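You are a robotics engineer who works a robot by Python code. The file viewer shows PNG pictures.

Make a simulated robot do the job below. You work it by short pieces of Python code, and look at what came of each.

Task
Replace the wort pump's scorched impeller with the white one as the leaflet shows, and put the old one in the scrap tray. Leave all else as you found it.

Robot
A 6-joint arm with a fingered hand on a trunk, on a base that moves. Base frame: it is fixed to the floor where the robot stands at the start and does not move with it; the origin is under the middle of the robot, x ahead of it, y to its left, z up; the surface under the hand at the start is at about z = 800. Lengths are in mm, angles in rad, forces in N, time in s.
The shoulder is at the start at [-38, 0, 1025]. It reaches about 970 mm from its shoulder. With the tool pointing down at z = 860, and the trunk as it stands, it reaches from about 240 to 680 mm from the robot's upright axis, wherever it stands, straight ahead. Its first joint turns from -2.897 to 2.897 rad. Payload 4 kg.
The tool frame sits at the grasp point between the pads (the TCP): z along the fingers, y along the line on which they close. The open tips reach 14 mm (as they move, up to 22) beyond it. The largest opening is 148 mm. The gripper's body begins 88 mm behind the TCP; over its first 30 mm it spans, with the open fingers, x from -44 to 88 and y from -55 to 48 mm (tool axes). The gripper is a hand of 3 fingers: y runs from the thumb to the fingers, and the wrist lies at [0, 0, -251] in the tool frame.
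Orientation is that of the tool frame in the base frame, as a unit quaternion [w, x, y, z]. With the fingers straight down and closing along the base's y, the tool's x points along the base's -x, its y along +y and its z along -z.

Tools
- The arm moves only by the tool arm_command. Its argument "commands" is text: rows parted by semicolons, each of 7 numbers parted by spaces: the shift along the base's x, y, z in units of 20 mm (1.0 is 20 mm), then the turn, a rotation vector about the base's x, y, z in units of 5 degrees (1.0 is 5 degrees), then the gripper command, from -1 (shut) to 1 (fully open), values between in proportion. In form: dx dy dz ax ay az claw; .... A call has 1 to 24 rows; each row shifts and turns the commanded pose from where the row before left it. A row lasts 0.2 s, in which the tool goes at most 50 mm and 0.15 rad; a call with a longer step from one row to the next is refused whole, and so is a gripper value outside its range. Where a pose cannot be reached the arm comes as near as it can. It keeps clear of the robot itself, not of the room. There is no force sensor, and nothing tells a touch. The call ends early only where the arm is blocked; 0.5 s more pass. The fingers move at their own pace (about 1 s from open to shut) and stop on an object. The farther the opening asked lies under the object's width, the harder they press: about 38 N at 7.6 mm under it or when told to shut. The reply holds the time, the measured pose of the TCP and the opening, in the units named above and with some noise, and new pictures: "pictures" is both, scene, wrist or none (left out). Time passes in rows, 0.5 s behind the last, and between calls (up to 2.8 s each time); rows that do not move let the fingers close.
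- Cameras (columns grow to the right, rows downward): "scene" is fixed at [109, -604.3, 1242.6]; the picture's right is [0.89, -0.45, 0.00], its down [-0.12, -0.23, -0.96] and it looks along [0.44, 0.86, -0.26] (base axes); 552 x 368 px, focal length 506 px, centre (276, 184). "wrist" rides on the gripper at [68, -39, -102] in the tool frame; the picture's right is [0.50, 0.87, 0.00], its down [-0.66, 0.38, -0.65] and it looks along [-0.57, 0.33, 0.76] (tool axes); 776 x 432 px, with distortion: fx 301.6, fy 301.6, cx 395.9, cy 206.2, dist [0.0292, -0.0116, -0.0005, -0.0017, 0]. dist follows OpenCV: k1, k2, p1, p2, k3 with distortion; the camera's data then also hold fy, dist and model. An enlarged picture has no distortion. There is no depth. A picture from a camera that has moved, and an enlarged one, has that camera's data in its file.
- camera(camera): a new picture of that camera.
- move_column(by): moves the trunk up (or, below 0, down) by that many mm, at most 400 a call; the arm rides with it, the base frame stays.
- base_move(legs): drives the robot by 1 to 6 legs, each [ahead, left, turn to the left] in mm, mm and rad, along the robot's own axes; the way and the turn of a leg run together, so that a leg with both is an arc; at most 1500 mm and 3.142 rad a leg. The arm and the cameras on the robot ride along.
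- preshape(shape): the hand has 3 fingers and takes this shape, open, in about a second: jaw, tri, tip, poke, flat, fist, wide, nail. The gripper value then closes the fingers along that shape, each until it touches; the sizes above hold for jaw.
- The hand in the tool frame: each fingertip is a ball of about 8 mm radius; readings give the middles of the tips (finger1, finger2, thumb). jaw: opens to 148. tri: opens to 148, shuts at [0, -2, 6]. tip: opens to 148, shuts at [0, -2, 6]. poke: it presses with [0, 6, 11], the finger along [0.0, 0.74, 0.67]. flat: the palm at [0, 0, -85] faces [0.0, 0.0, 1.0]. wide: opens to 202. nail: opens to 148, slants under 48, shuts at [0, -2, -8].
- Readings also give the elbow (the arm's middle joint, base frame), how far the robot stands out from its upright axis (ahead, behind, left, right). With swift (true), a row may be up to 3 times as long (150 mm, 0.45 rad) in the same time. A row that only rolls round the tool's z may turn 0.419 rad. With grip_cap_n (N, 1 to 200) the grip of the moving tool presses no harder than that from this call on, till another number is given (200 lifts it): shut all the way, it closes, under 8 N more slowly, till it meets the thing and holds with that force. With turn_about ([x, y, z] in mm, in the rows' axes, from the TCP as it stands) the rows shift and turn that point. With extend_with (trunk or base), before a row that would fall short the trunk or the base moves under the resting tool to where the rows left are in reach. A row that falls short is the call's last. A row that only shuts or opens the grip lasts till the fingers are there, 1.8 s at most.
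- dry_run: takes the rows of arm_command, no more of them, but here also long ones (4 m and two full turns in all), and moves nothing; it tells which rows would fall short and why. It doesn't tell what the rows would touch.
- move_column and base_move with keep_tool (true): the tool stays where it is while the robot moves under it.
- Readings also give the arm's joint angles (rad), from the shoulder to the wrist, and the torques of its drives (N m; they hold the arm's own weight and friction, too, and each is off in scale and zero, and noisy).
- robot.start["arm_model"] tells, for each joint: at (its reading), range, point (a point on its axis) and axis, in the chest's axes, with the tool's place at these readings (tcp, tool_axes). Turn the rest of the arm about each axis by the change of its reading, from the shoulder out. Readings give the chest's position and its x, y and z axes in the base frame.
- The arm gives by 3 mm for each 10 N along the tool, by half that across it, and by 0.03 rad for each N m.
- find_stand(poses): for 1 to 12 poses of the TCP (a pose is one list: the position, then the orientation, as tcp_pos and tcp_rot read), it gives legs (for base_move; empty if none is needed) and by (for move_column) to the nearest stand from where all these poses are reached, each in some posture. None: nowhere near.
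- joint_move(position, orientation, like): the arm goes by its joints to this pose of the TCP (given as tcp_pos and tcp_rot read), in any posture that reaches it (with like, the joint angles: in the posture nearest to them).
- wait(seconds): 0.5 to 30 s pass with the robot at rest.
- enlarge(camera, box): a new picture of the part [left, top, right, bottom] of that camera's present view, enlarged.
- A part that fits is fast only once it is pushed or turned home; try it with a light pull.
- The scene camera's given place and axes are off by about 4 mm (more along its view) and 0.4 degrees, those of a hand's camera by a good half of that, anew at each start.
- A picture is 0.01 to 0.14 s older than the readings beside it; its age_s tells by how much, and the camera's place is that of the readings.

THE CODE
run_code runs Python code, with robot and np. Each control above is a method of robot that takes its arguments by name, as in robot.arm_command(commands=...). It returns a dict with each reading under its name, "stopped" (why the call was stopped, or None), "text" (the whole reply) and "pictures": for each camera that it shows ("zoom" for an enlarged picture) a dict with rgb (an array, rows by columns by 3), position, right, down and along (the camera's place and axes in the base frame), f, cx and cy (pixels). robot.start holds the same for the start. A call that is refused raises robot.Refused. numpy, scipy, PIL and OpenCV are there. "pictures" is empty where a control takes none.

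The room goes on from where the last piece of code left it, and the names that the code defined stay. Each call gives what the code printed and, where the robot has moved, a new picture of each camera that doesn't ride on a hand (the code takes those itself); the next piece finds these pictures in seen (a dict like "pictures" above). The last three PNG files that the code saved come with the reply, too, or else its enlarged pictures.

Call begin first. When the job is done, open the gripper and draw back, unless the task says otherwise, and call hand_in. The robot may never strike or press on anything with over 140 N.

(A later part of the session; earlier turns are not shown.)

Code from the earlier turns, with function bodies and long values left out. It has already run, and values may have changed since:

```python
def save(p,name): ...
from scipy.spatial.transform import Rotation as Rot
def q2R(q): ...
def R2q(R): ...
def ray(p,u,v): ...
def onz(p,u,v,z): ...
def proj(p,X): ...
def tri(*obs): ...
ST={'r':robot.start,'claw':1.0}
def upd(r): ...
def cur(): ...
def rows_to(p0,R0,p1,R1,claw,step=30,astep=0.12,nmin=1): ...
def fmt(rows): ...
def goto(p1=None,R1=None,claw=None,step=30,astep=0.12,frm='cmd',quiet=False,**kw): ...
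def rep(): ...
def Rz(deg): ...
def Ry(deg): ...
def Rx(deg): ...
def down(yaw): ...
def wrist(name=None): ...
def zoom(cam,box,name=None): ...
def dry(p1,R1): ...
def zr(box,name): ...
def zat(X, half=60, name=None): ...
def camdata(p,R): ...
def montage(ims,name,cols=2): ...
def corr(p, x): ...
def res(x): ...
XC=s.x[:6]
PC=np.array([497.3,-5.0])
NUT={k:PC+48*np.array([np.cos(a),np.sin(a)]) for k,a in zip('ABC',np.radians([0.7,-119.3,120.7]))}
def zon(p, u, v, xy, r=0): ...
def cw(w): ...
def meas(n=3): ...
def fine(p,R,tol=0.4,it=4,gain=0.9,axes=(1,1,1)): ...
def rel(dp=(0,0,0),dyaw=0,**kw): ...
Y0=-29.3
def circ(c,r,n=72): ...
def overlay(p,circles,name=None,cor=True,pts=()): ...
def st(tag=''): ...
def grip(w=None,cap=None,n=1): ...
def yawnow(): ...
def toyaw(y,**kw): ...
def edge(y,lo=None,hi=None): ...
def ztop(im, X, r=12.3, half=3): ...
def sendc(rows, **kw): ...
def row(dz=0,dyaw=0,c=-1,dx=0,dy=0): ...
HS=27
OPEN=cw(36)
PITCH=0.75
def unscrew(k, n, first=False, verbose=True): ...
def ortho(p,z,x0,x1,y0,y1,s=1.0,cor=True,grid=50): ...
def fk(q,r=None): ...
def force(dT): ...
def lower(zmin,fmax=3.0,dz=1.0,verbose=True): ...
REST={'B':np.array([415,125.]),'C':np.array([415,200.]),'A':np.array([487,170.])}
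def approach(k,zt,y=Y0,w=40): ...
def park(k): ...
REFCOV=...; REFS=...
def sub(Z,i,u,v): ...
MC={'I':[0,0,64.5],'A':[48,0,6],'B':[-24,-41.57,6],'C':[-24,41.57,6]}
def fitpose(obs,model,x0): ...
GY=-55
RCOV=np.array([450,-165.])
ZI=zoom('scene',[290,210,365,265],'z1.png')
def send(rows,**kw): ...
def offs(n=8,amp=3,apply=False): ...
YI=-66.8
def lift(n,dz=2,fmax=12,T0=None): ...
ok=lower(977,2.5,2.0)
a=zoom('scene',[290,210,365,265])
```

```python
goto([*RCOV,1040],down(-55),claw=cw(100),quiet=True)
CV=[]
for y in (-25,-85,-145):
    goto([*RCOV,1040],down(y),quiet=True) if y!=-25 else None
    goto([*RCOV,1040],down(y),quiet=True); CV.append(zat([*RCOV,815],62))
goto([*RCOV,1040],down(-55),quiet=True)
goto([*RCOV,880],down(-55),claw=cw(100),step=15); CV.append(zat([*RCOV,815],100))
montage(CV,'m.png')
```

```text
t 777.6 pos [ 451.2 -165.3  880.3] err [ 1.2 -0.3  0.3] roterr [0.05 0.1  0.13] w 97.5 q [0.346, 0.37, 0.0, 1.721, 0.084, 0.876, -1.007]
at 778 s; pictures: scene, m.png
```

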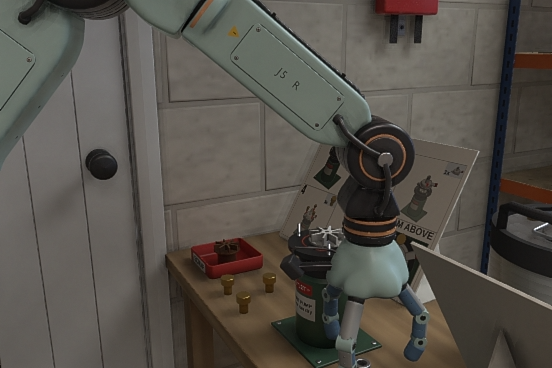

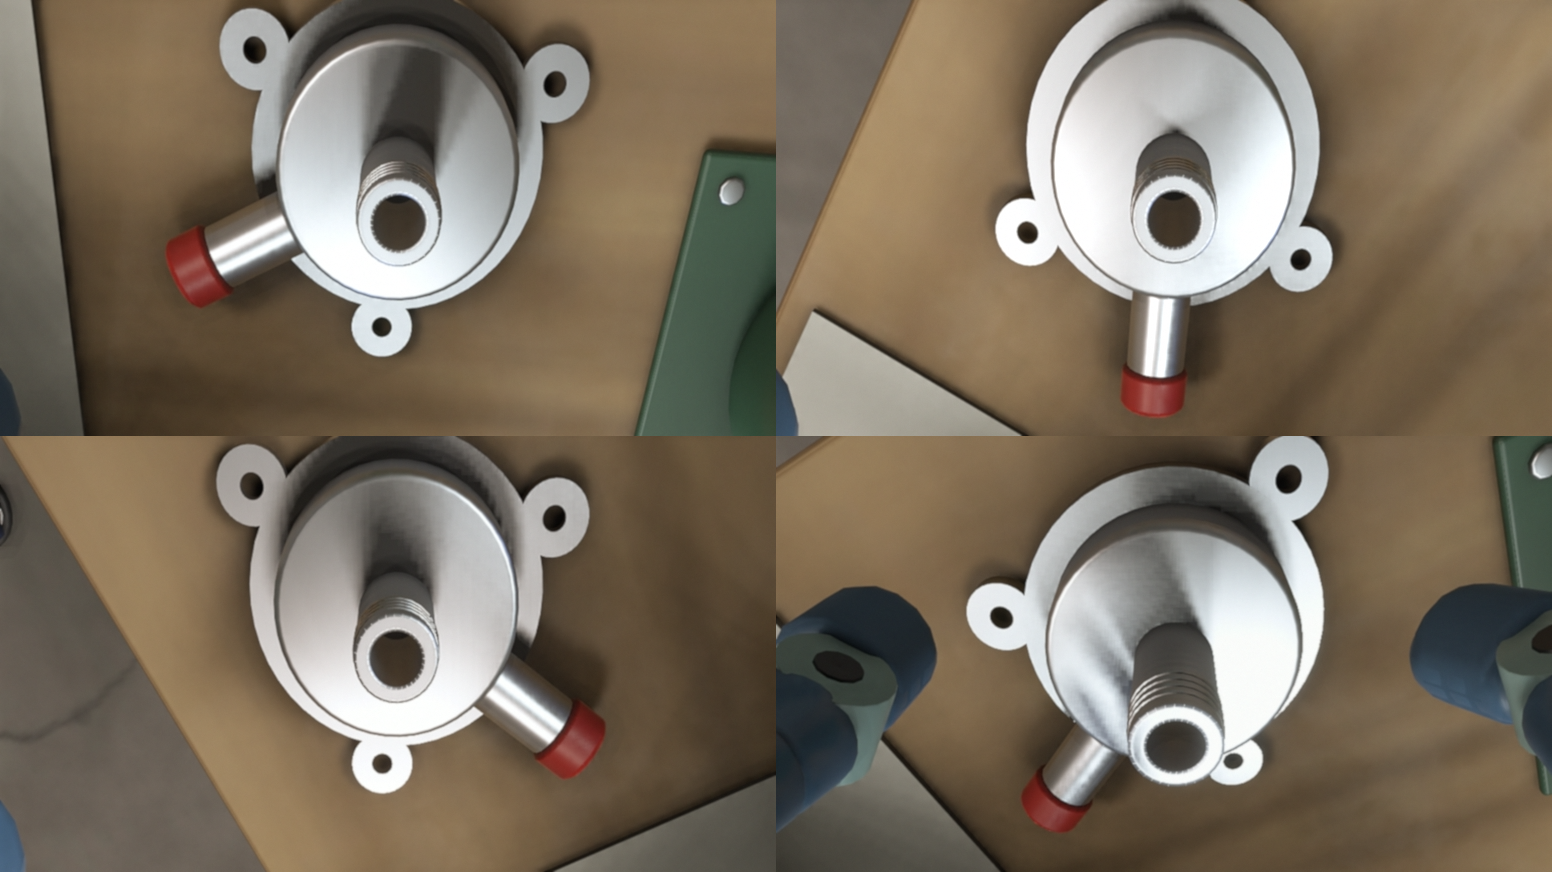

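```python
ob={'I':{0:(398,222),1:(1174,219),2:(396,659),3:(1176,746)},'A':{0:(382,327),1:(1300,259),2:(554,517),3:(1234,761)},'B':{0:(254,49),1:(1027,232),2:(382,763),3:(1000,617)},'C':{0:(555,83),2:(251,485),3:(1289,479)}}
OC=[(k,*sub(CV,i,*uv)) for k,o in ob.items() for i,uv in o.items()]
x,f=fitpose(OC,MC,[450,-165,800,0,0,0])
RC=Rot.from_rotvec(x[3:]).as_matrix(); PCV=x[:3]; cy=np.degrees(np.arctan2(RC[1,0],RC[0,0]))
print(PCV,f.round(1),cy,np.degrees(np.arccos(RC[2,2])))
goto([PCV[0],PCV[1],850],down(GY+cy),claw=cw(84),step=10,quiet=True)
goto([PCV[0],PCV[1],823.5],down(GY+cy),step=5); st(); T0=ST['T'].copy()
w0=zoom('wrist',[230,40,570,300])
grip(72); grip(None,12); st()
w1=zoom('wrist',[230,40,570,300])
lift(4,2.5,10,T0)
w2=zoom('wrist',[230,40,570,300]); montage([w0,w1,w2],'m.png')
```

```text
[ 449.46  -164.966  798.625] [ 4.9 -1.8  2.2  4.3  1.5  2.9  0.9 -1.9  2.7 -2.7  2.7  3.8  1.6  4.3
  0.1 -2.1  4.8 -1.8  2.9  3.6  2.4  1.7  2.7 -2.5  3.2 -1.1  4.3  4.2
  1.1 -2.8] -0.19648254141576837 0.1442123962125876
t 780.2 pos [ 450.6 -164.2  824.2] err [1.14  0.766 0.7  ] roterr [0.05 0.1  0.32] w 83.4 q [0.337, 0.459, 0.0, 1.758, 0.093, 0.749, -1.014]
 pos [ 450.5 -164.2  824.4] err [1.  0.8 1. ] rot [0.  0.  0.3] T [  1.2  -18.06   0.66  -6.28   0.02   0.02  -0.08] w 83.4 F [[43.8, 24.9, 5.6], [-42.9, 25.5, 5.6], [0.1, -50.2, 6.0]]
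 pos [ 450.6 -164.1  823.9] err [1.1 0.9 0.4] rot [0.  0.  0.3] T [  1.36 -18.85   0.57  -6.54  -0.     0.02  -0.1 ] w 61.5 F [[34.8, 19.8, 4.8], [-34.3, 19.1, 6.0], [-0.1, -38.1, 5.6]]
826.0 [451.0, -164.7, 827.7] [ 0.1 -0.2  2.4] 61.4 [[34.8, 19.8, 4.8], [-34.3, 19.1, 6.0], [-0.1, -38.1, 5.6]]
828.5 [451.4, -164.5, 829.8] [ 0.2 -0.1  2.5] 61.4 [[34.8, 19.8, 4.8], [-34.3, 19.1, 6.0], [-0.1, -38.1, 5.6]]
831.0 [451.1, -164.4, 832.0] [ 0.1 -0.   2.6] 61.1 [[34.8, 19.8, 4.8], [-34.3, 19.1, 6.0], [-0.1, -38.1, 5.6]]
833.5 [450.8, -165.1, 835.6] [ 0.2 -0.1  2.3] 61.1 [[34.8, 19.8, 4.8], [-34.3, 19.1, 6.0], [-0.1, -38.1, 5.6]]
at 787 s; pictures: scene, m.png
```

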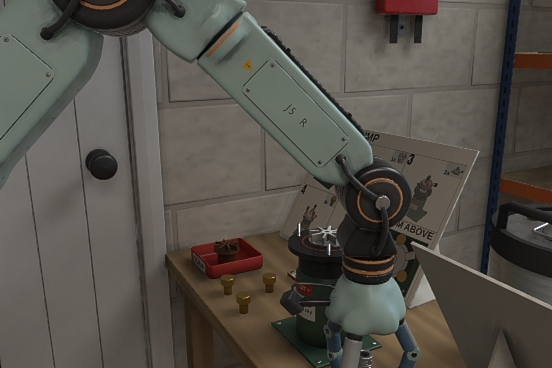

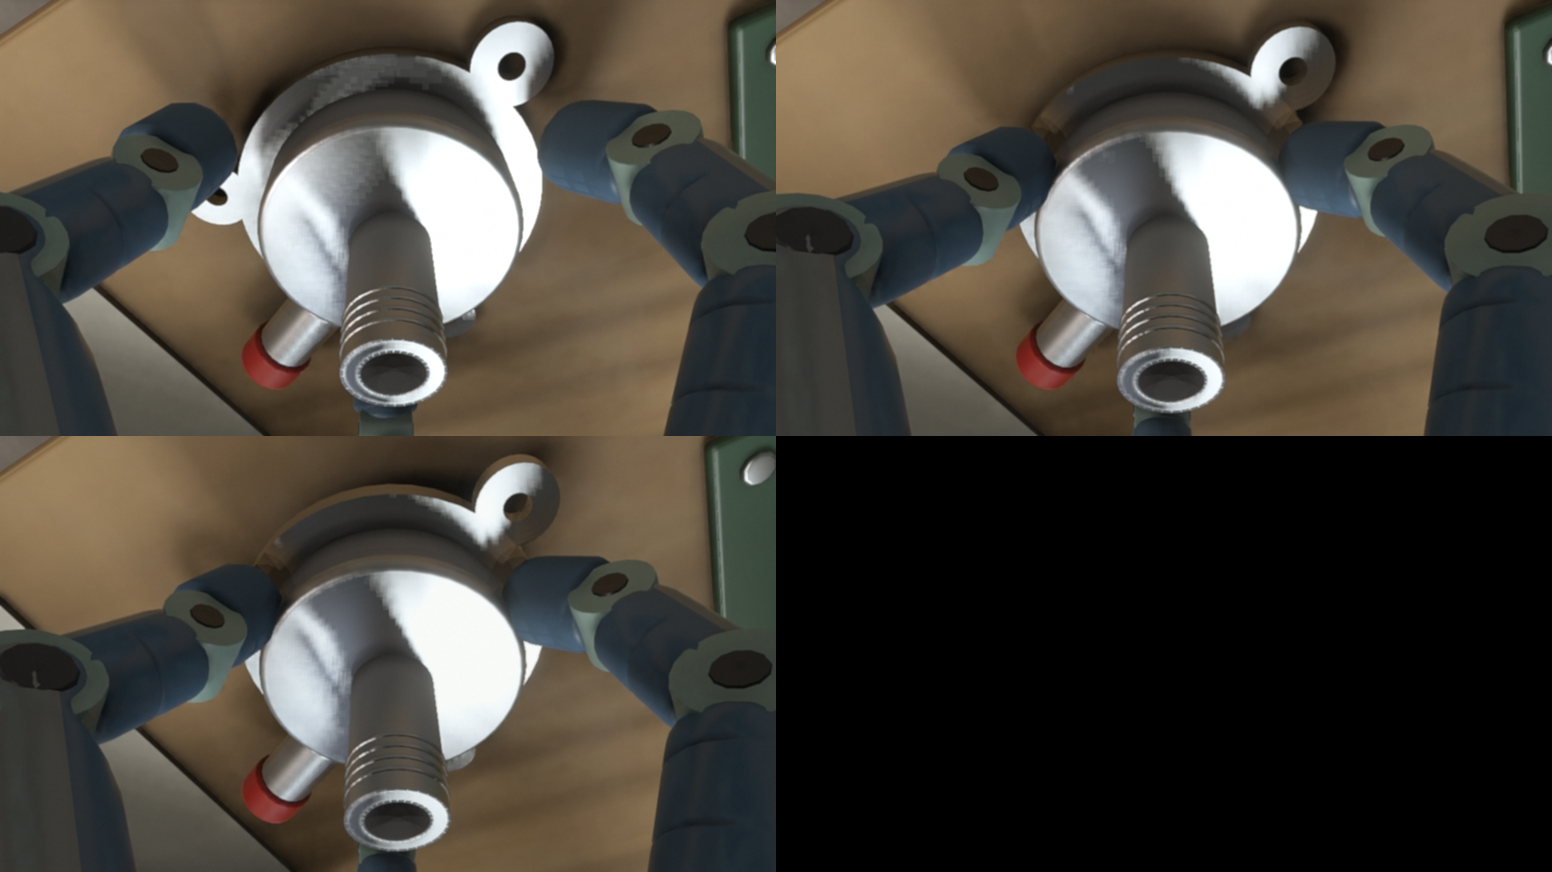

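```python
goto([PCV[0],PCV[1],1030],down(GY),step=12,quiet=True); print(ST['r']['fingertips'])
goto([*PC,1030],down(GY+0.7),step=12,quiet=True); print(ST['r']['fingertips'])
goto([*PC,1007],down(GY+0.7),step=5); st()
def covviews():
    a=zoom('scene',[290,205,365,255],'z1.png'); w=zoom('wrist',[400,40,540,140],'z2.png'); w2=zoom('wrist',[230,40,570,300],'z3.png'); return a,w,w2
a,w,w2=covviews()
```

```text
[[34.8, 19.8, 4.8], [-32.2, 19.4, 5.1], [-0.1, -38.1, 5.6]]
[[34.8, 19.8, 4.8], [-32.2, 19.4, 5.1], [-0.1, -38.1, 5.6]]
t 796.0 pos [ 497.6   -5.3 1008.7] err [ 0.3 -0.3  1.7] roterr [ 0.05  0.1  -0.11] w 61.5 q [0.01, 0.269, 0.0, 1.468, 0.003, 1.216, -0.634]
 pos [ 497.7   -5.4 1008.7] err [ 0.4 -0.4  1.7] rot [ 0.1  0.1 -0.1] T [  0.15 -18.2    0.59  -8.79   0.02  -0.02  -0.06] w 61.5 F [[34.6, 19.9, 6.1], [-32.7, 19.2, 6.7], [-0.1, -38.1, 5.6]]
at 797 s; pictures: scene, z1.png, z2.png, z3.png
```

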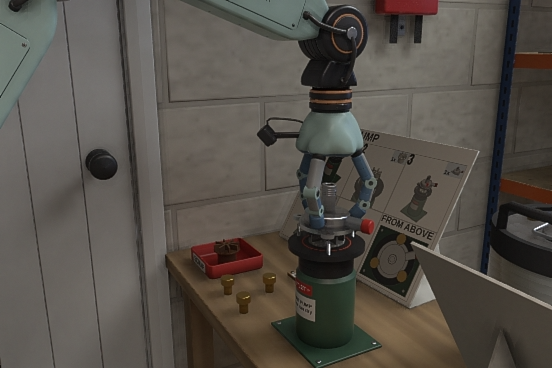

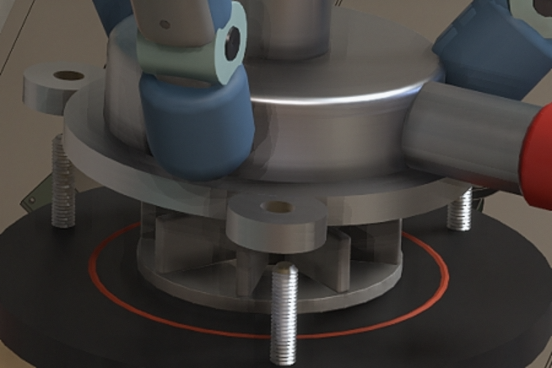

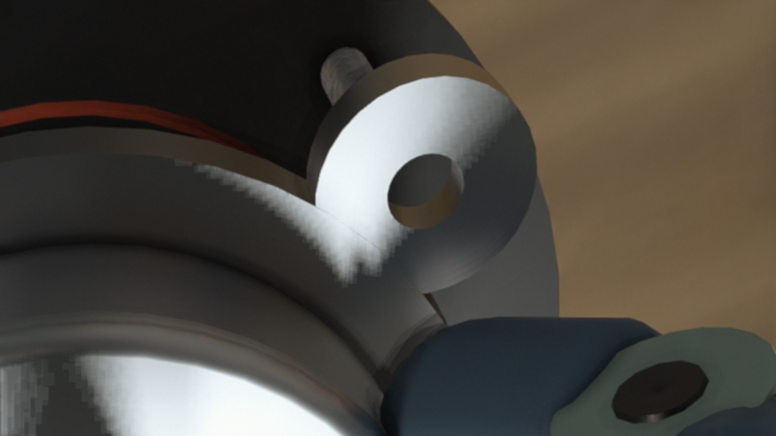

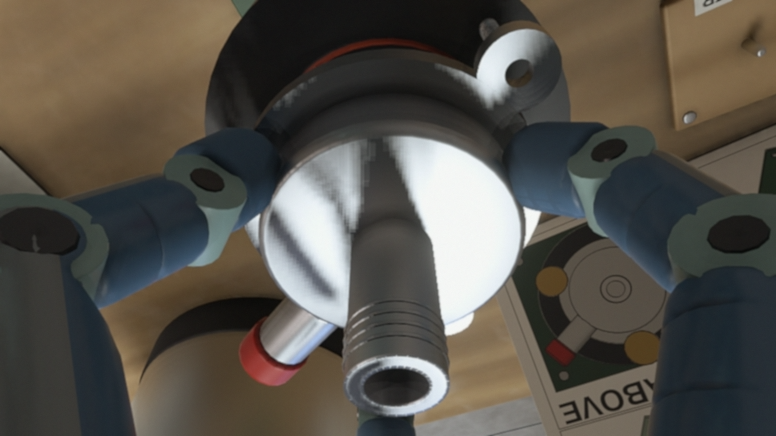

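```python
rel([-0.2,0.1,-1.5],dyaw=2.4); st()
a,w,w2=covviews()
```

```text
t 797.6 pos [ 499.1   -4.8 1006.1] err [2.  0.1 0.6] roterr [ 0.15  0.05 -0.05] w 61.5 q [0.01, 0.272, 0.0, 1.47, 0.005, 1.215, -0.675]
 pos [ 499.1   -4.8 1006. ] err [2.  0.1 0.5] rot [ 0.2  0.1 -0.1] T [  0.2  -18.08   0.57  -8.7    0.    -0.03  -0.07] w 61.5 F [[34.8, 20.1, 6.1], [-32.7, 19.2, 6.7], [-0.1, -38.1, 5.6]]
at 799 s; pictures: scene, z1.png, z2.png, z3.png
```

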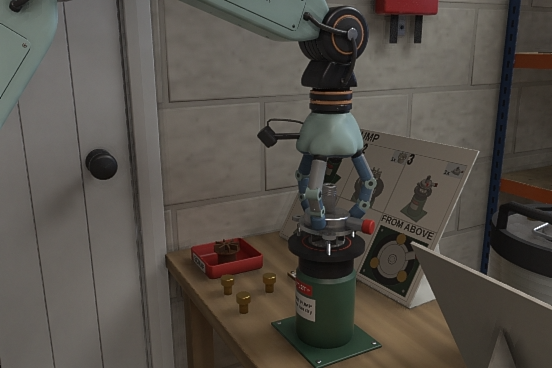

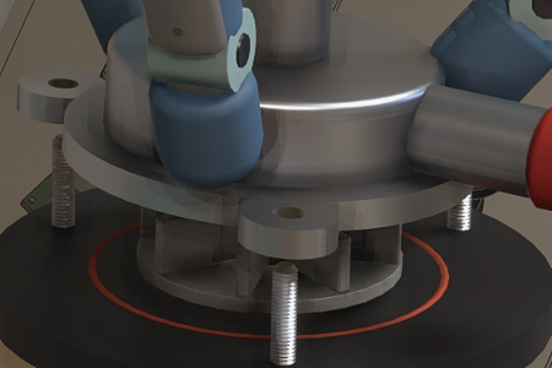

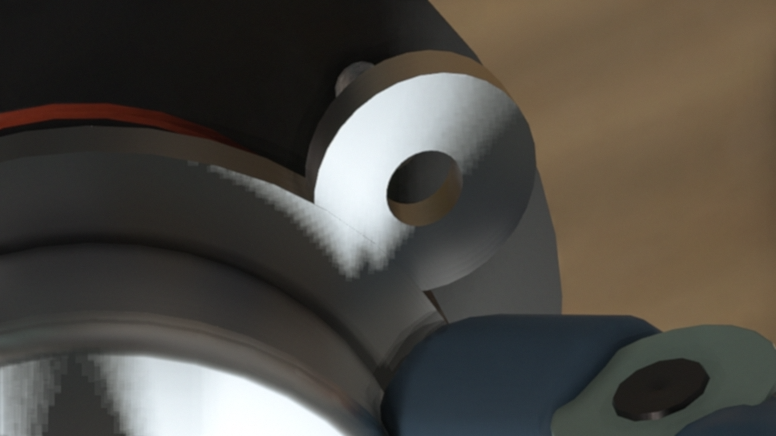

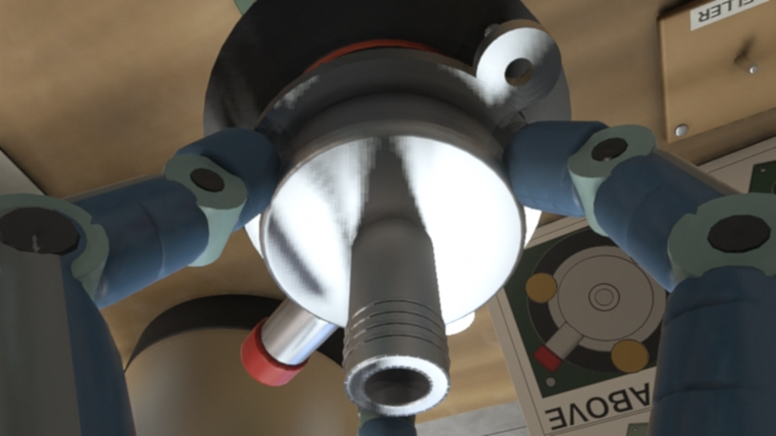

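```python
def shifted(c,pairs):
    d=np.mean([np.array(uv)-proj(c,X)[0] for X,uv in pairs],0); q=dict(c); q['cx']=c['cx']+d[0]; q['cy']=c['cy']+d[1]
    print('shift',d,[ (np.array(uv)-proj(q,X)[0]).round(1) for X,uv in pairs]); return q
ZF=958.5
sc=shifted(a,[([*NUT['B'],ZF],(283,361)),([*NUT['C'],ZF],(63.5,225)),([*NUT['A'],ZF],(459,228)),([*NUT['B'],979],(285.5,266)),([*NUT['C'],979],(61,135))])
wc=corr(w,XC); print(proj(wc,[*NUT['C'],ZF]))
overlay(w,[([*NUT['C'],ZF],2.5),([*NUT['C'],979],2.5),([*PC,ZF],33.3),([*PC,ZF],56.5)],'z1.png')
overlay(w2,[([*NUT['C'],ZF],2.5),([*PC,ZF],33.3),([*PC,ZF],56.5)],'z2.png')
wc=shifted(wc,[([*NUT['C'],ZF],(358,85))])
EC,e=tri((sc,63,83),(wc,424.5,188)); print(EC,EC[:2]-NUT['C'],e)
for z in (EC[2]-1,EC[2],EC[2]+1):
    EB=onz(sc,289,213,z); print(EB,EB[:2]-NUT['B'],np.linalg.norm(EB-EC))
```

```text
shift [10.579 -2.908] [array([ 2.3, -2.5]), array([-0. ,  0.3]), array([-0.6, -2.3]), array([1.9, 2.4]), array([-3.6,  2.1])]
[[354.272  91.794]]
shift [ 3.728 -6.794] [array([0., 0.])]
[472.819  36.992 989.798] [0.025 0.719] [0.2, 0.2]
[475.069 -46.275 988.798] [1.259 0.584] 83.30288549393337
[473.626 -48.474 989.798] [-0.183 -1.614] 85.46898134545957
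[472.184 -50.672 990.798] [-1.626 -3.813] 87.67184143282768
at 799 s; pictures: z1.png, z2.png
```

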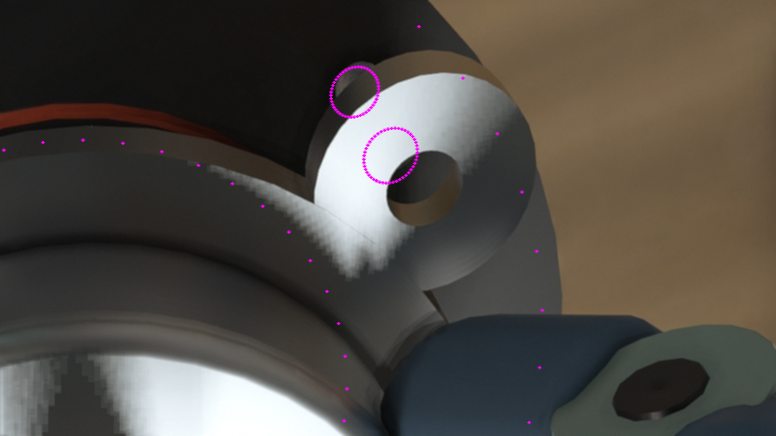

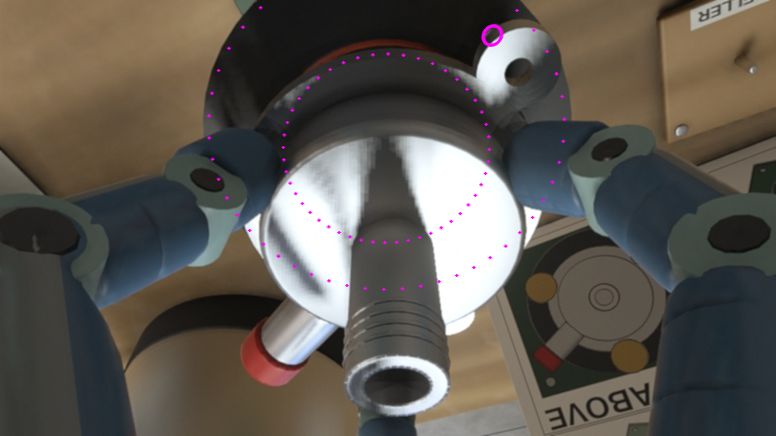

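```python
rel([-0.5,-0.55,0],dyaw=-0.3,quiet=True)
ok=lower(994,3.0,1.0); print(ok)
a,w,w2=covviews()
```

```text
cmd 1004.5 [497.6, -5.0, 1005.7] [ 0.   0.  -0.6] 61.5
cmd 1003.5 [496.6, -5.6, 1004.6] [ 0.2 -0.1 -0.4] 61.5
cmd 1002.5 [498.6, -6.4, 1003.2] [ 0.1 -0.2 -0.6] 61.5
cmd 1001.5 [497.5, -6.4, 1001.8] [ 0.2 -0.2 -0.2] 61.5
cmd 1000.5 [498.3, -6.7, 1001.4] [ 0.1 -0.1 -0.4] 61.5
cmd 999.5 [497.6, -6.0, 999.6] [-1.1  0.3  0.1] 61.5
cmd 998.5 [496.7, -6.6, 1000.3] [-0.3  0.  -0.4] 61.5
cmd 997.5 [497.6, -5.2, 998.4] [-0.3  0.1 -0.6] 61.5
cmd 996.5 [498.3, -5.5, 998.1] [-1.5  0.7  0.2] 61.5
cmd 995.5 [497.4, -5.3, 996.7] [-0.4  0.2 -0.5] 61.5
cmd 994.5 [497.6, -5.2, 996.2] [-0.2  0.1 -0.9] 61.5
cmd 993.5 [497.7, -5.3, 994.3] [-0.3 -0.1 -0.2] 61.5
False
at 806 s; pictures: scene, z1.png, z2.png, z3.png
```

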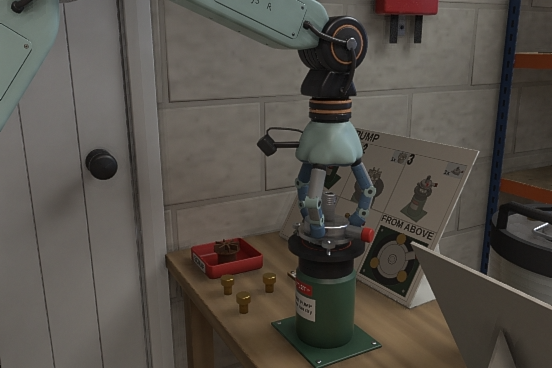

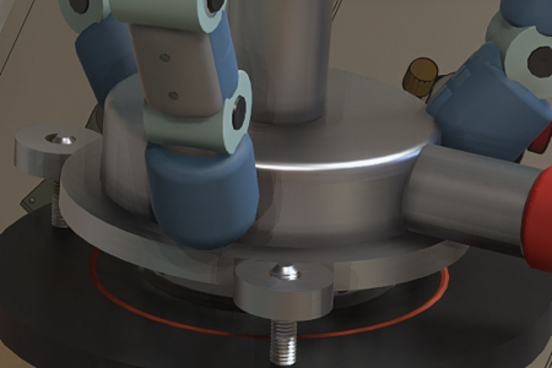

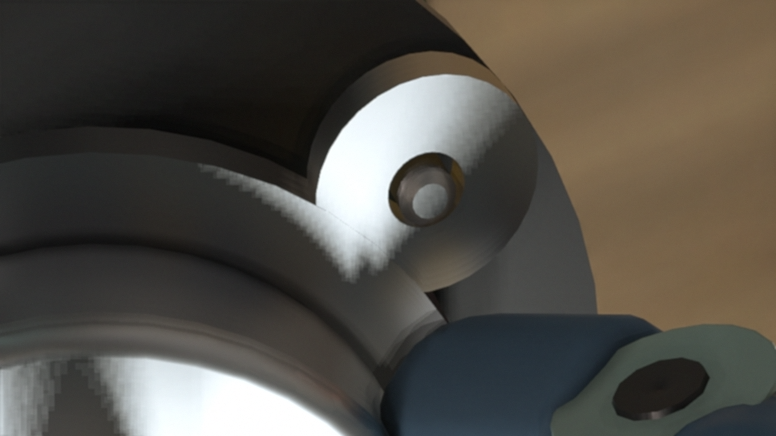

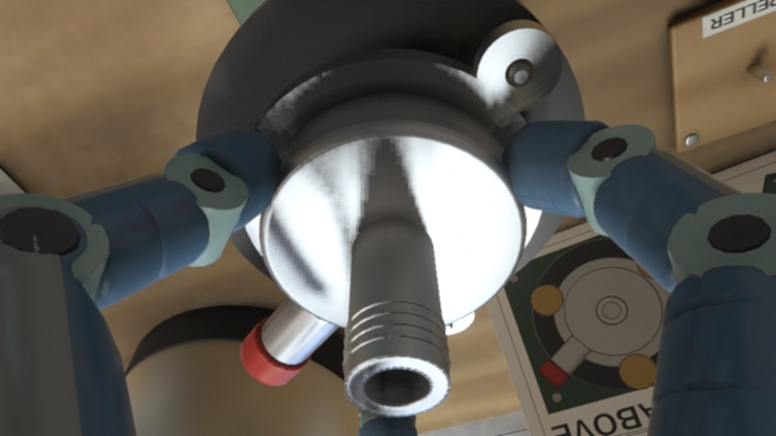

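```python
ok=lower(976,7.0,1.0); print(ok)
rel([0,0,1.0],quiet=True); grip(68); grip(82)
rel([0,0,80],step=10)
goto([*PC,1060],down(Y0),claw=cw(42),quiet=True)
c1=zat([*PC,975],90); s1=zoom('scene',[278,190,378,270])
d=np.abs(s1['rgb'].astype(int)-REFS['rgb'].astype(int))
montage([REFS,s1,np.clip(d*4,0,255).astype(np.uint8)],'m.png'); montage([REFCOV,c1],'m2.png')
```

```text
cmd 992.5 [497.6, -5.8, 994.2] [ 0.3  0.  -0.5] 61.1
cmd 991.5 [498.5, -6.1, 993.7] [ 0.3 -0.1 -0.2] 61.1
cmd 990.5 [497.4, -5.5, 992.7] [ 0.3 -0.1 -0.4] 61.1
cmd 989.5 [497.5, -5.5, 990.2] [-0.9  0.7  0.2] 61.1
cmd 988.5 [497.5, -5.9, 989.9] [-0.   0.1 -0.3] 61.1
cmd 987.5 [496.7, -4.9, 989.7] [ 0.2  0.1 -0.5] 61.1
cmd 986.5 [498.6, -5.5, 988.5] [ 0.2 -0.1 -0.4] 61.1
cmd 985.5 [499.1, -6.5, 986.5] [-0.2 -0.4 -0.2] 61.1
cmd 984.5 [498.0, -6.9, 985.9] [-0.  -0.3  0.1] 61.1
cmd 983.5 [498.1, -6.9, 985.4] [-0.  -0.1 -0.6] 61.1
cmd 982.5 [498.1, -6.1, 983.2] [ 0.3 -0.1 -1.6] 61.1
cmd 981.5 [498.1, -6.1, 983.0] [ 0.4 -0.1 -2.1] 61.1
cmd 980.5 [498.3, -6.4, 982.0] [-0.2 -0.2 -2.3] 61.1
cmd 979.5 [498.2, -6.3, 981.5] [-0.2 -0.1 -4. ] 61.1
cmd 978.5 [497.6, -6.4, 981.9] [-0.3 -0.1 -7.4] 61.1
True
t 817.9 pos [ 496.8   -5.6 1062.5] err [ 0.2  -0.15  3.  ] roterr [0.15 0.05 0.25] w 82.1 q [0.012, 0.237, 0.0, 1.363, 0.003, 1.354, -0.675]
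at 819 s; pictures: scene, m.png, m2.png
```

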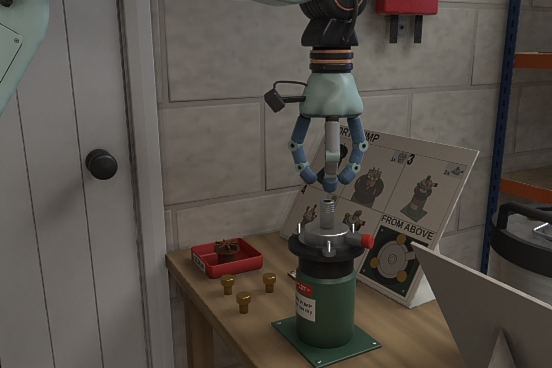

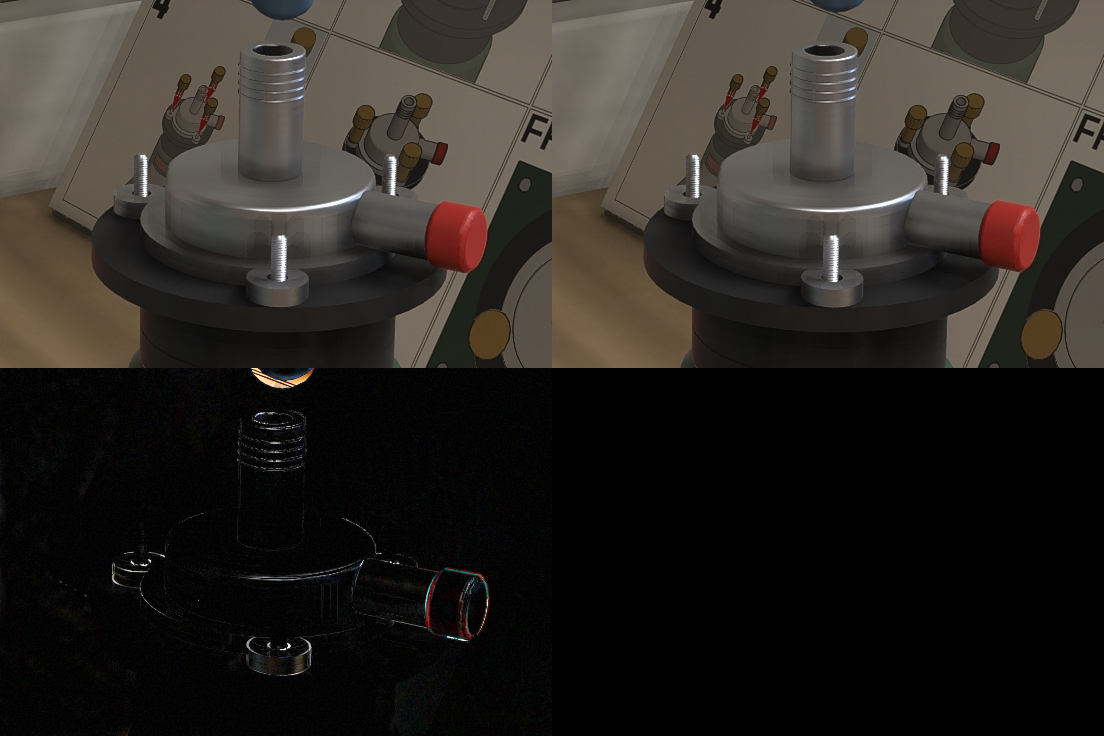

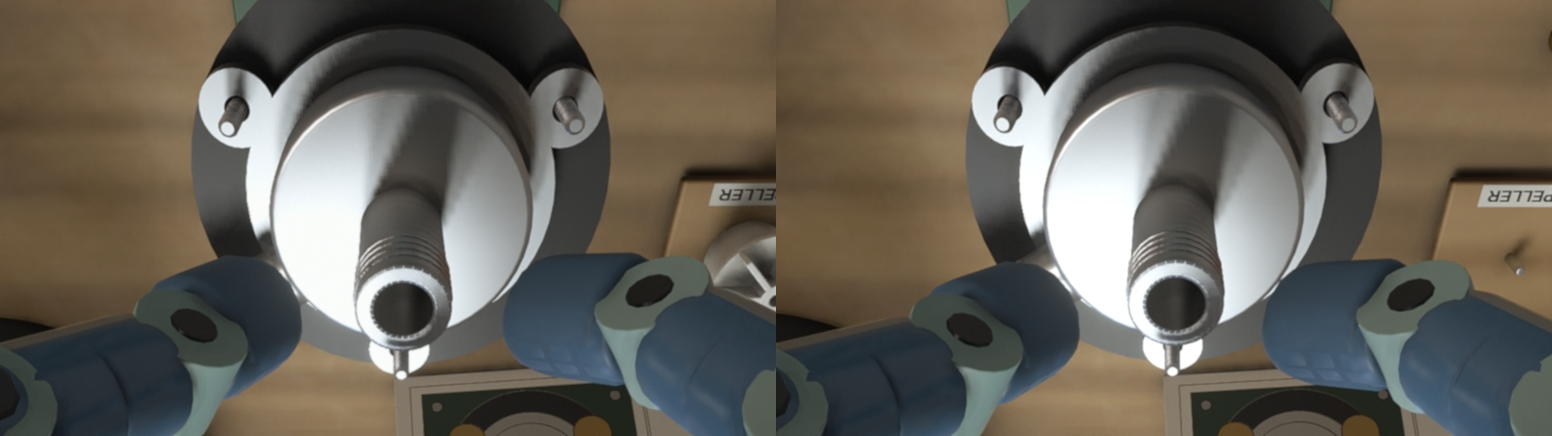

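```python
offs(10,apply=True)
def tonut(k):
    goto([*REST[k],1050],down(Y0),claw=cw(40),quiet=True); goto([*REST[k],860],down(Y0),step=25,quiet=True)
    goto([*REST[k],832.5],down(Y0),step=6); st()
    return zoom('wrist',[320,130,480,220],'z1.png')
z=tonut('B')
print(proj(corr(z,XC),ST['cmd'][0]))
```

```text
off [ 0.39 -0.67  1.27] sd [0.647 0.714 0.607] rot [0.    0.    0.227]
t 829.4 pos [415.5 124.6 832.2] err [ 0.5 -0.4 -0.3] roterr [0.   0.   0.23] w 39.7 q [-0.278, 0.354, 0.0, 1.925, -0.079, 0.684, -0.728]
 pos [415.4 124.6 832.4] err [ 0.4 -0.4 -0.2] rot [0.  0.  0.2] T [ -0.62 -16.34   0.62  -5.86   0.03   0.01  -0.06] w 39.7 F [[23.5, 13.3, 5.6], [-23.7, 14.5, 6.2], [-0.2, -27.9, 5.5]]
[[389.156 302.736]]
at 830 s; pictures: scene, z1.png
```

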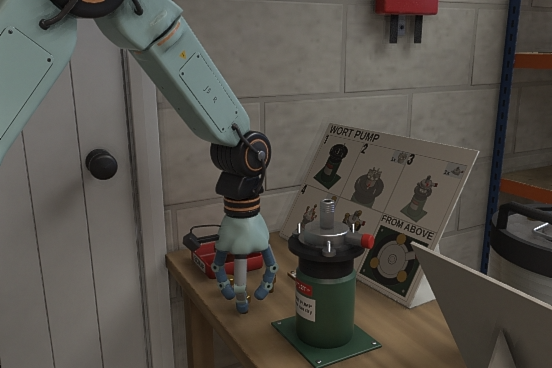

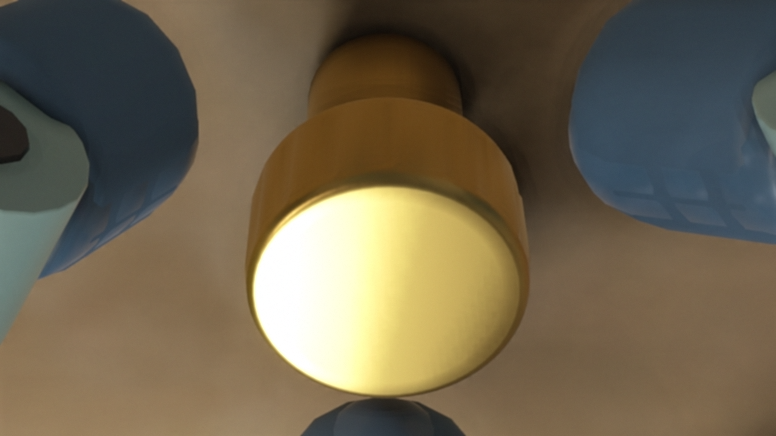

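```python
def picknut():
    z0=zoom('wrist',[320,130,480,220])
    grip(30); grip(None,8); st(); z1=zoom('wrist',[320,130,480,220])
    rel([0,0,10],step=3,quiet=True); st(); z2=zoom('wrist',[320,130,480,220])
    montage([z0,z1,z2],'m.png')
picknut()
```

```text
pos [415.4 124.6 832.1] err [ 0.4 -0.4 -0.4] rot [0.  0.  0.2] T [ -0.54 -16.6    0.61  -6.02   0.03   0.    -0.07] w 20.7 F [[15.8, 9.0, 6.3], [-15.4, 7.7, 6.6], [0.7, -18.1, 5.6]]
 pos [414.9 125.3 841.9] err [-0.1  0.3 -0.6] rot [0.  0.  0.2] T [ -0.55 -16.38   0.62  -6.18   0.03  -0.    -0.08] w 20.7 F [[15.8, 9.0, 6.3], [-14.7, 9.2, 5.2], [0.2, -17.9, 6.1]]
at 836 s; pictures: scene, m.png
```

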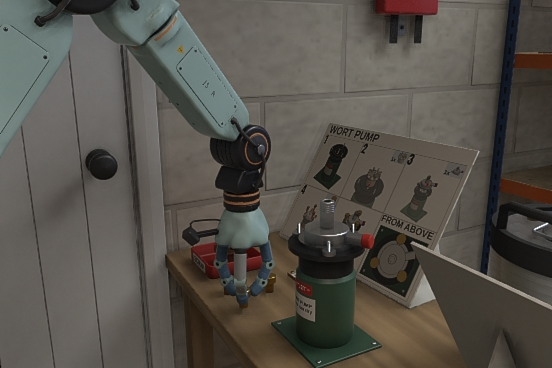

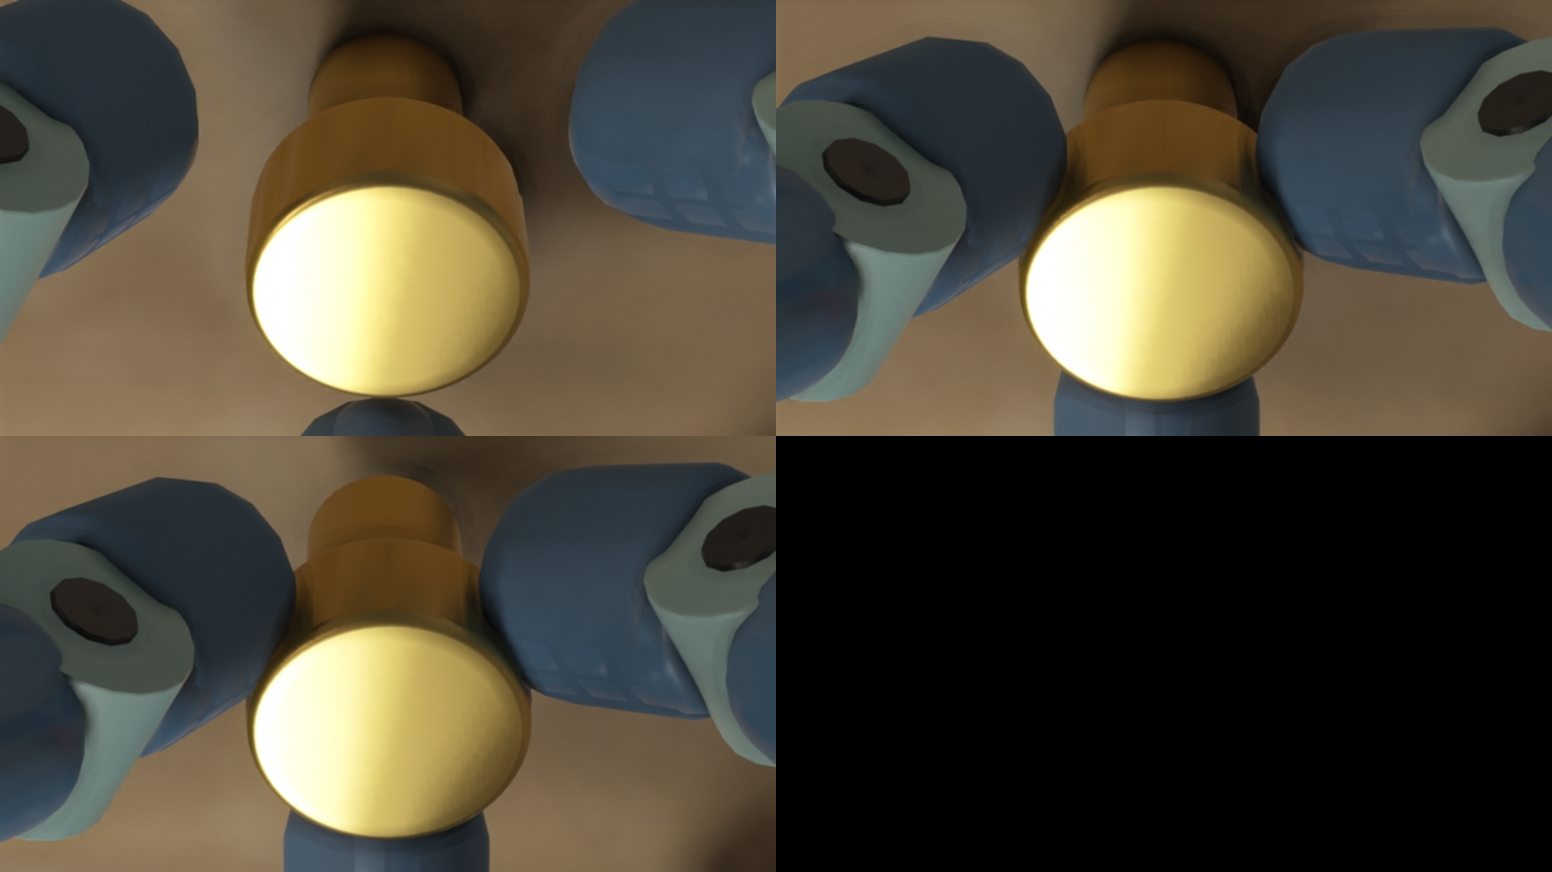

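```python
def hover(k,box):
    goto([*REST[k],1075],down(Y0),step=15,quiet=True); goto([*NUT[k],1075],down(Y0),step=15,quiet=True)
    goto([*NUT[k],1030],down(Y0),step=10,quiet=True); goto([*NUT[k],1016],down(Y0),step=4); st()
    return zoom('scene',box,'z1.png'), zoom('wrist',[320,90,480,220],'z2.png')
BOX={'B':[305,215,353,255],'C':[278,205,326,245],'A':[330,205,378,245]}
a,w=hover('B',BOX['B'])
```

```text
t 845.0 pos [ 474.   -45.5 1014.6] err [ 0.19   1.359 -1.4  ] roterr [ 0.14  0.08 -0.36] w 20.7 q [0.101, 0.208, 0.0, 1.548, 0.023, 1.199, -1.162]
 pos [ 474.   -45.5 1014.7] err [ 0.2  1.4 -1.3] rot [ 0.1  0.1 -0.4] T [  0.38 -16.17   0.6   -8.1    0.02  -0.01  -0.08] w 20.8 F [[15.8, 9.0, 6.3], [-14.6, 7.8, 6.4], [0.2, -17.9, 6.1]]
at 846 s; pictures: scene, z1.png, z2.png
```

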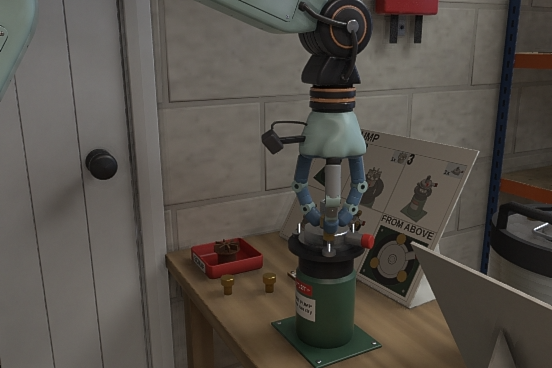

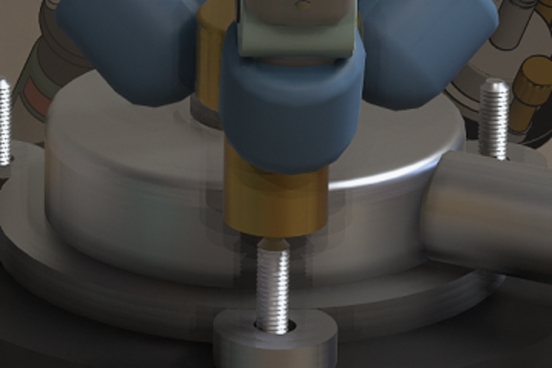

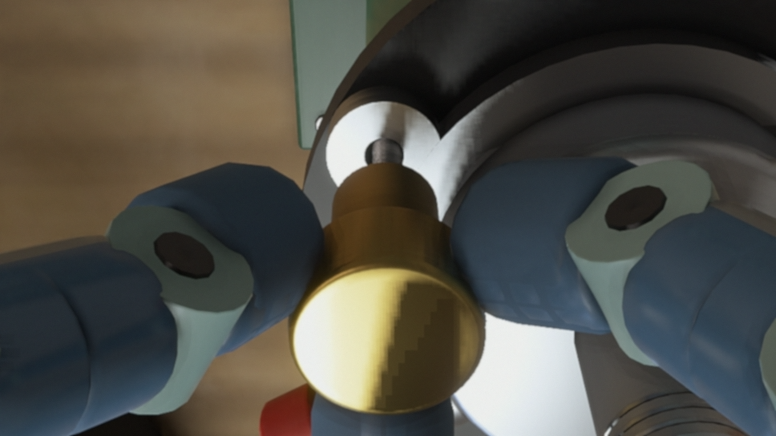

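```python
rel([-0.2,0.3,0],quiet=True)
ok=lower(995,2.5,1.0); print(ok)
zoom('scene',BOX['B'],'z1.png')
```

```text
cmd 1015.0 [474.7, -46.2, 1012.8] [-0.1 -0.   0.6] 20.7
cmd 1014.0 [474.7, -46.2, 1013.2] [-0.   0.2  0.2] 20.7
cmd 1013.0 [474.7, -45.8, 1012.4] [ 0.3  0.  -0.8] 20.7
cmd 1012.0 [473.4, -46.1, 1010.8] [ 0.1  0.1 -0.1] 20.7
cmd 1011.0 [473.4, -46.1, 1010.8] [ 0.2 -0.  -0.8] 20.4
cmd 1010.0 [473.9, -45.5, 1009.2] [-0.3 -0.  -0.5] 20.4
cmd 1009.0 [473.7, -45.0, 1008.1] [-0.2 -0.  -0.3] 20.4
cmd 1008.0 [473.7, -45.8, 1007.1] [-0.2 -0.1 -0.2] 20.4
cmd 1007.0 [473.7, -45.8, 1007.0] [ 0.1  0.  -0.8] 20.4
cmd 1006.0 [474.2, -45.9, 1006.3] [-0.2 -0.   0.3] 20.4
cmd 1005.0 [473.2, -45.6, 1005.7] [-0.8  0.1 -0.5] 20.4
cmd 1004.0 [473.9, -44.8, 1002.6] [-0.4  0.1 -0.2] 20.4
cmd 1003.0 [474.3, -45.2, 1000.6] [-0.6  0.  -0. ] 20.4
cmd 1002.0 [474.3, -45.2, 1000.4] [ 0.1 -0.  -0.4] 20.4
cmd 1001.0 [474.1, -46.0, 999.0] [-3.1  1.2 -1.4] 20.4
cmd 1000.0 [474.0, -46.0, 998.9] [-3.4  1.5 -2.5] 20.4
cmd 999.0 [474.0, -46.0, 998.7] [-3.2  1.4 -5.3] 20.8
True
at 856 s; pictures: scene, z1.png
```

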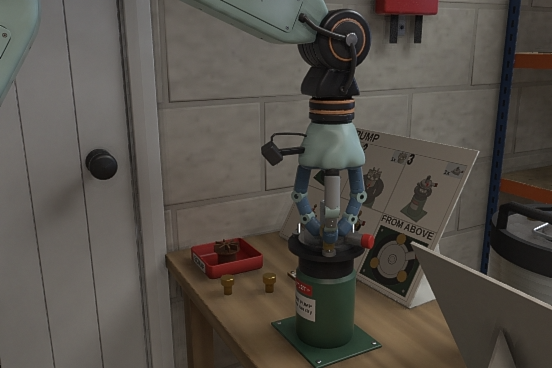

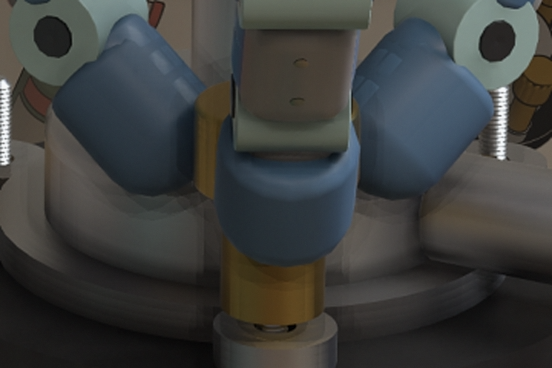

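```python
DONE={'A':0,'B':0,'C':0}
def screw(k,n,press=1.2,cap=15,tmax=0.25,verbose=True):
    # begins and ends at Y0-HS, gripping and pressed down by press
    for i in range(n):
        rows=[row(press-PITCH*2*HS/360*(DONE[k]<1500)),row(),row(c=OPEN)]+[row(0,2*HS/3,OPEN)]*3+[row(c=OPEN)]
        rows+=[row(),row(),row(-press)]+[row(0,-2*HS/4)]*4
        r=sendc(rows,grip_cap_n=cap)
        DONE[k]+=2*HS
        T=r['joint torques']; p,R=cur(); ye=np.degrees(Rot.from_matrix(R@ST['cmd'][1].T).as_rotvec()[2])
        if verbose: print(DONE[k],r['tcp_pos'],'F',force(np.array(T)-TF).round(1),'T7',T[6],'yawerr %.1f'%ye,'w',r['grip_width'])
        if T[6]>tmax: return 'tight'
def pulltest(h=4.5):
    rel([0,0,h],quiet=True,step=2.5); meas(1); F=force(ST['T']-TF); print('pull',F.round(1),ST['r']['tcp_pos'])
    rel([0,0,-h],quiet=True,step=2.5); return F[2]
TF=np.array([0.38,-16.1,0.6,-7.9,0.02,0,-0.08])
rel([0.4,-0.2,0],quiet=True); toyaw(Y0-HS,astep=0.1); DONE['B']=27; st()
screw('B',4)
pulltest()
z=zoom('scene',BOX['B'],'z1.png')
```

```text
pos [ 475.2  -46.1 1000.1] err [1.2 0.7 1.1] rot [ 0.2 -0.2  0.1] T [  0.32 -13.72   0.66  -5.98   0.05   0.2   -0.06] w 21.8 F [[15.6, 9.7, 5.6], [-15.0, 8.4, 4.8], [0.4, -17.8, 4.6]]
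81 [473.8, -46.2, 997.8] F [ 0.9  0.2 -3.5] T7 -0.05 yawerr -0.2 w 20.4
135 [475.2, -45.9, 997.9] F [ 0.3  0.  -0.7] T7 -0.06 yawerr -0.0 w 20.0
189 [475.2, -45.8, 998.1] F [ 0.3 -0.2 -0.6] T7 -0.07 yawerr -0.6 w 21.5
243 [474.9, -46.0, 998.2] F [ 2.9 -1.2 -1. ] T7 -0.09 yawerr -0.3 w 21.7
pull [ 3.  -1.1  5.7] [472.2, -44.7, 998.1]
at 879 s; pictures: scene, z1.png
```

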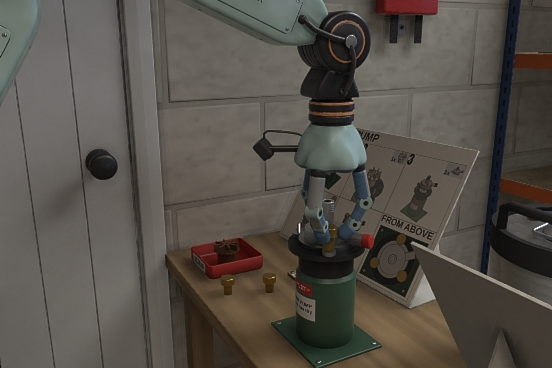

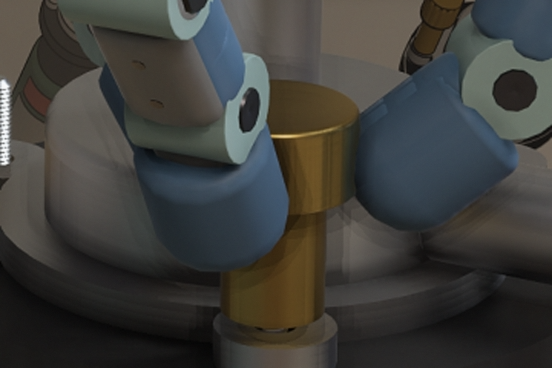

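```python
PITCH=0
rel([-0.3,0.1,0.8],quiet=True)
s=screw('B',27,tmax=0.12); print(s)
z=zoom('scene',BOX['B'],'z1.png')
```

```text
297 [475.0, -44.9, 999.3] F [ 1.1  2.  -3.6] T7 -0.11 yawerr -0.3 w 20.3
351 [475.1, -44.7, 999.2] F [ 2.9 -1.  -1.4] T7 -0.1 yawerr -0.3 w 19.3
405 [474.8, -45.0, 999.1] F [ 0.   0.3 -3. ] T7 -0.06 yawerr -0.2 w 20.4
459 [473.8, -45.6, 998.9] F [-0.9 -0.1 -3.3] T7 -0.03 yawerr -0.2 w 20.4
513 [473.5, -45.6, 998.7] F [ 0.  -0.3 -0.9] T7 -0.1 yawerr -0.2 w 20.1
567 [473.6, -45.7, 998.9] F [-0.7 -0.3 -1.5] T7 -0.07 yawerr -0.0 w 21.7
621 [474.4, -45.5, 998.4] F [ 0.2  0.1 -0.8] T7 -0.09 yawerr -0.2 w 21.3
675 [474.2, -45.6, 998.7] F [-0.   0.1 -0.3] T7 -0.04 yawerr -0.2 w 21.6
729 [473.0, -46.8, 998.7] F [ 0.1 -0.3 -1.3] T7 -0.08 yawerr -0.2 w 20.9
783 [473.5, -46.5, 998.3] F [ 0.2 -0.2 -0.9] T7 -0.06 yawerr -0.2 w 21.5
837 [473.4, -46.7, 998.9] F [ 0.4 -0.1 -1.3] T7 -0.07 yawerr -0.3 w 20.2
891 [472.8, -46.9, 998.9] F [-0.2  0.4 -2.7] T7 -0.08 yawerr -0.2 w 21.1
945 [473.2, -46.7, 998.4] F [ 0.3 -0.2 -0.7] T7 -0.1 yawerr -0.3 w 21.0
999 [473.6, -47.3, 999.7] F [-0.7  0.2 -0.8] T7 -0.06 yawerr -0.1 w 22.1
1053 [473.5, -47.3, 999.5] F [-0.3  0.3 -0.7] T7 -0.1 yawerr -0.2 w 19.1
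1107 [473.3, -47.6, 999.5] F [-0.8  0.3 -2.9] T7 -0.05 yawerr -0.3 w 20.3
1161 [473.3, -46.9, 999.3] F [-0.1  0.  -0.6] T7 -0.04 yawerr -0.3 w 20.6
1215 [473.3, -46.8, 999.6] F [-0.5 -0.2 -1.2] T7 -0.07 yawerr -0.2 w 20.7
1269 [473.8, -46.2, 999.8] F [-0.6 -0.3 -1.3] T7 -0.13 yawerr -0.3 w 22.4
1323 [473.8, -46.4, 999.8] F [-2.4  1.1 -1.5] T7 -0.05 yawerr -0.3 w 23.1
1377 [474.0, -46.6, 999.8] F [-3.4 -1.  -1.1] T7 -0.06 yawerr -0.3 w 23.3
1431 [475.0, -46.4, 999.3] F [ 0.2  0.7 -1.3] T7 -0.08 yawerr -0.2 w 22.9
1485 [474.1, -46.3, 998.7] F [-0.9  0.2 -3.3] T7 -0.02 yawerr -0.6 w 19.0
1539 [474.5, -46.8, 998.6] F [ 1.6  3.  -1.3] T7 0.04 yawerr 0.1 w 19.5
1593 [475.2, -45.8, 998.9] F [-0.8  0.6 -3.4] T7 0.12 yawerr -0.3 w 21.5
1647 [475.0, -46.7, 998.4] F [-0.6  3.3 -0.4] T7 0.16 yawerr 0.2 w 21.6
tight
at 1003 s; pictures: scene, z1.png
```

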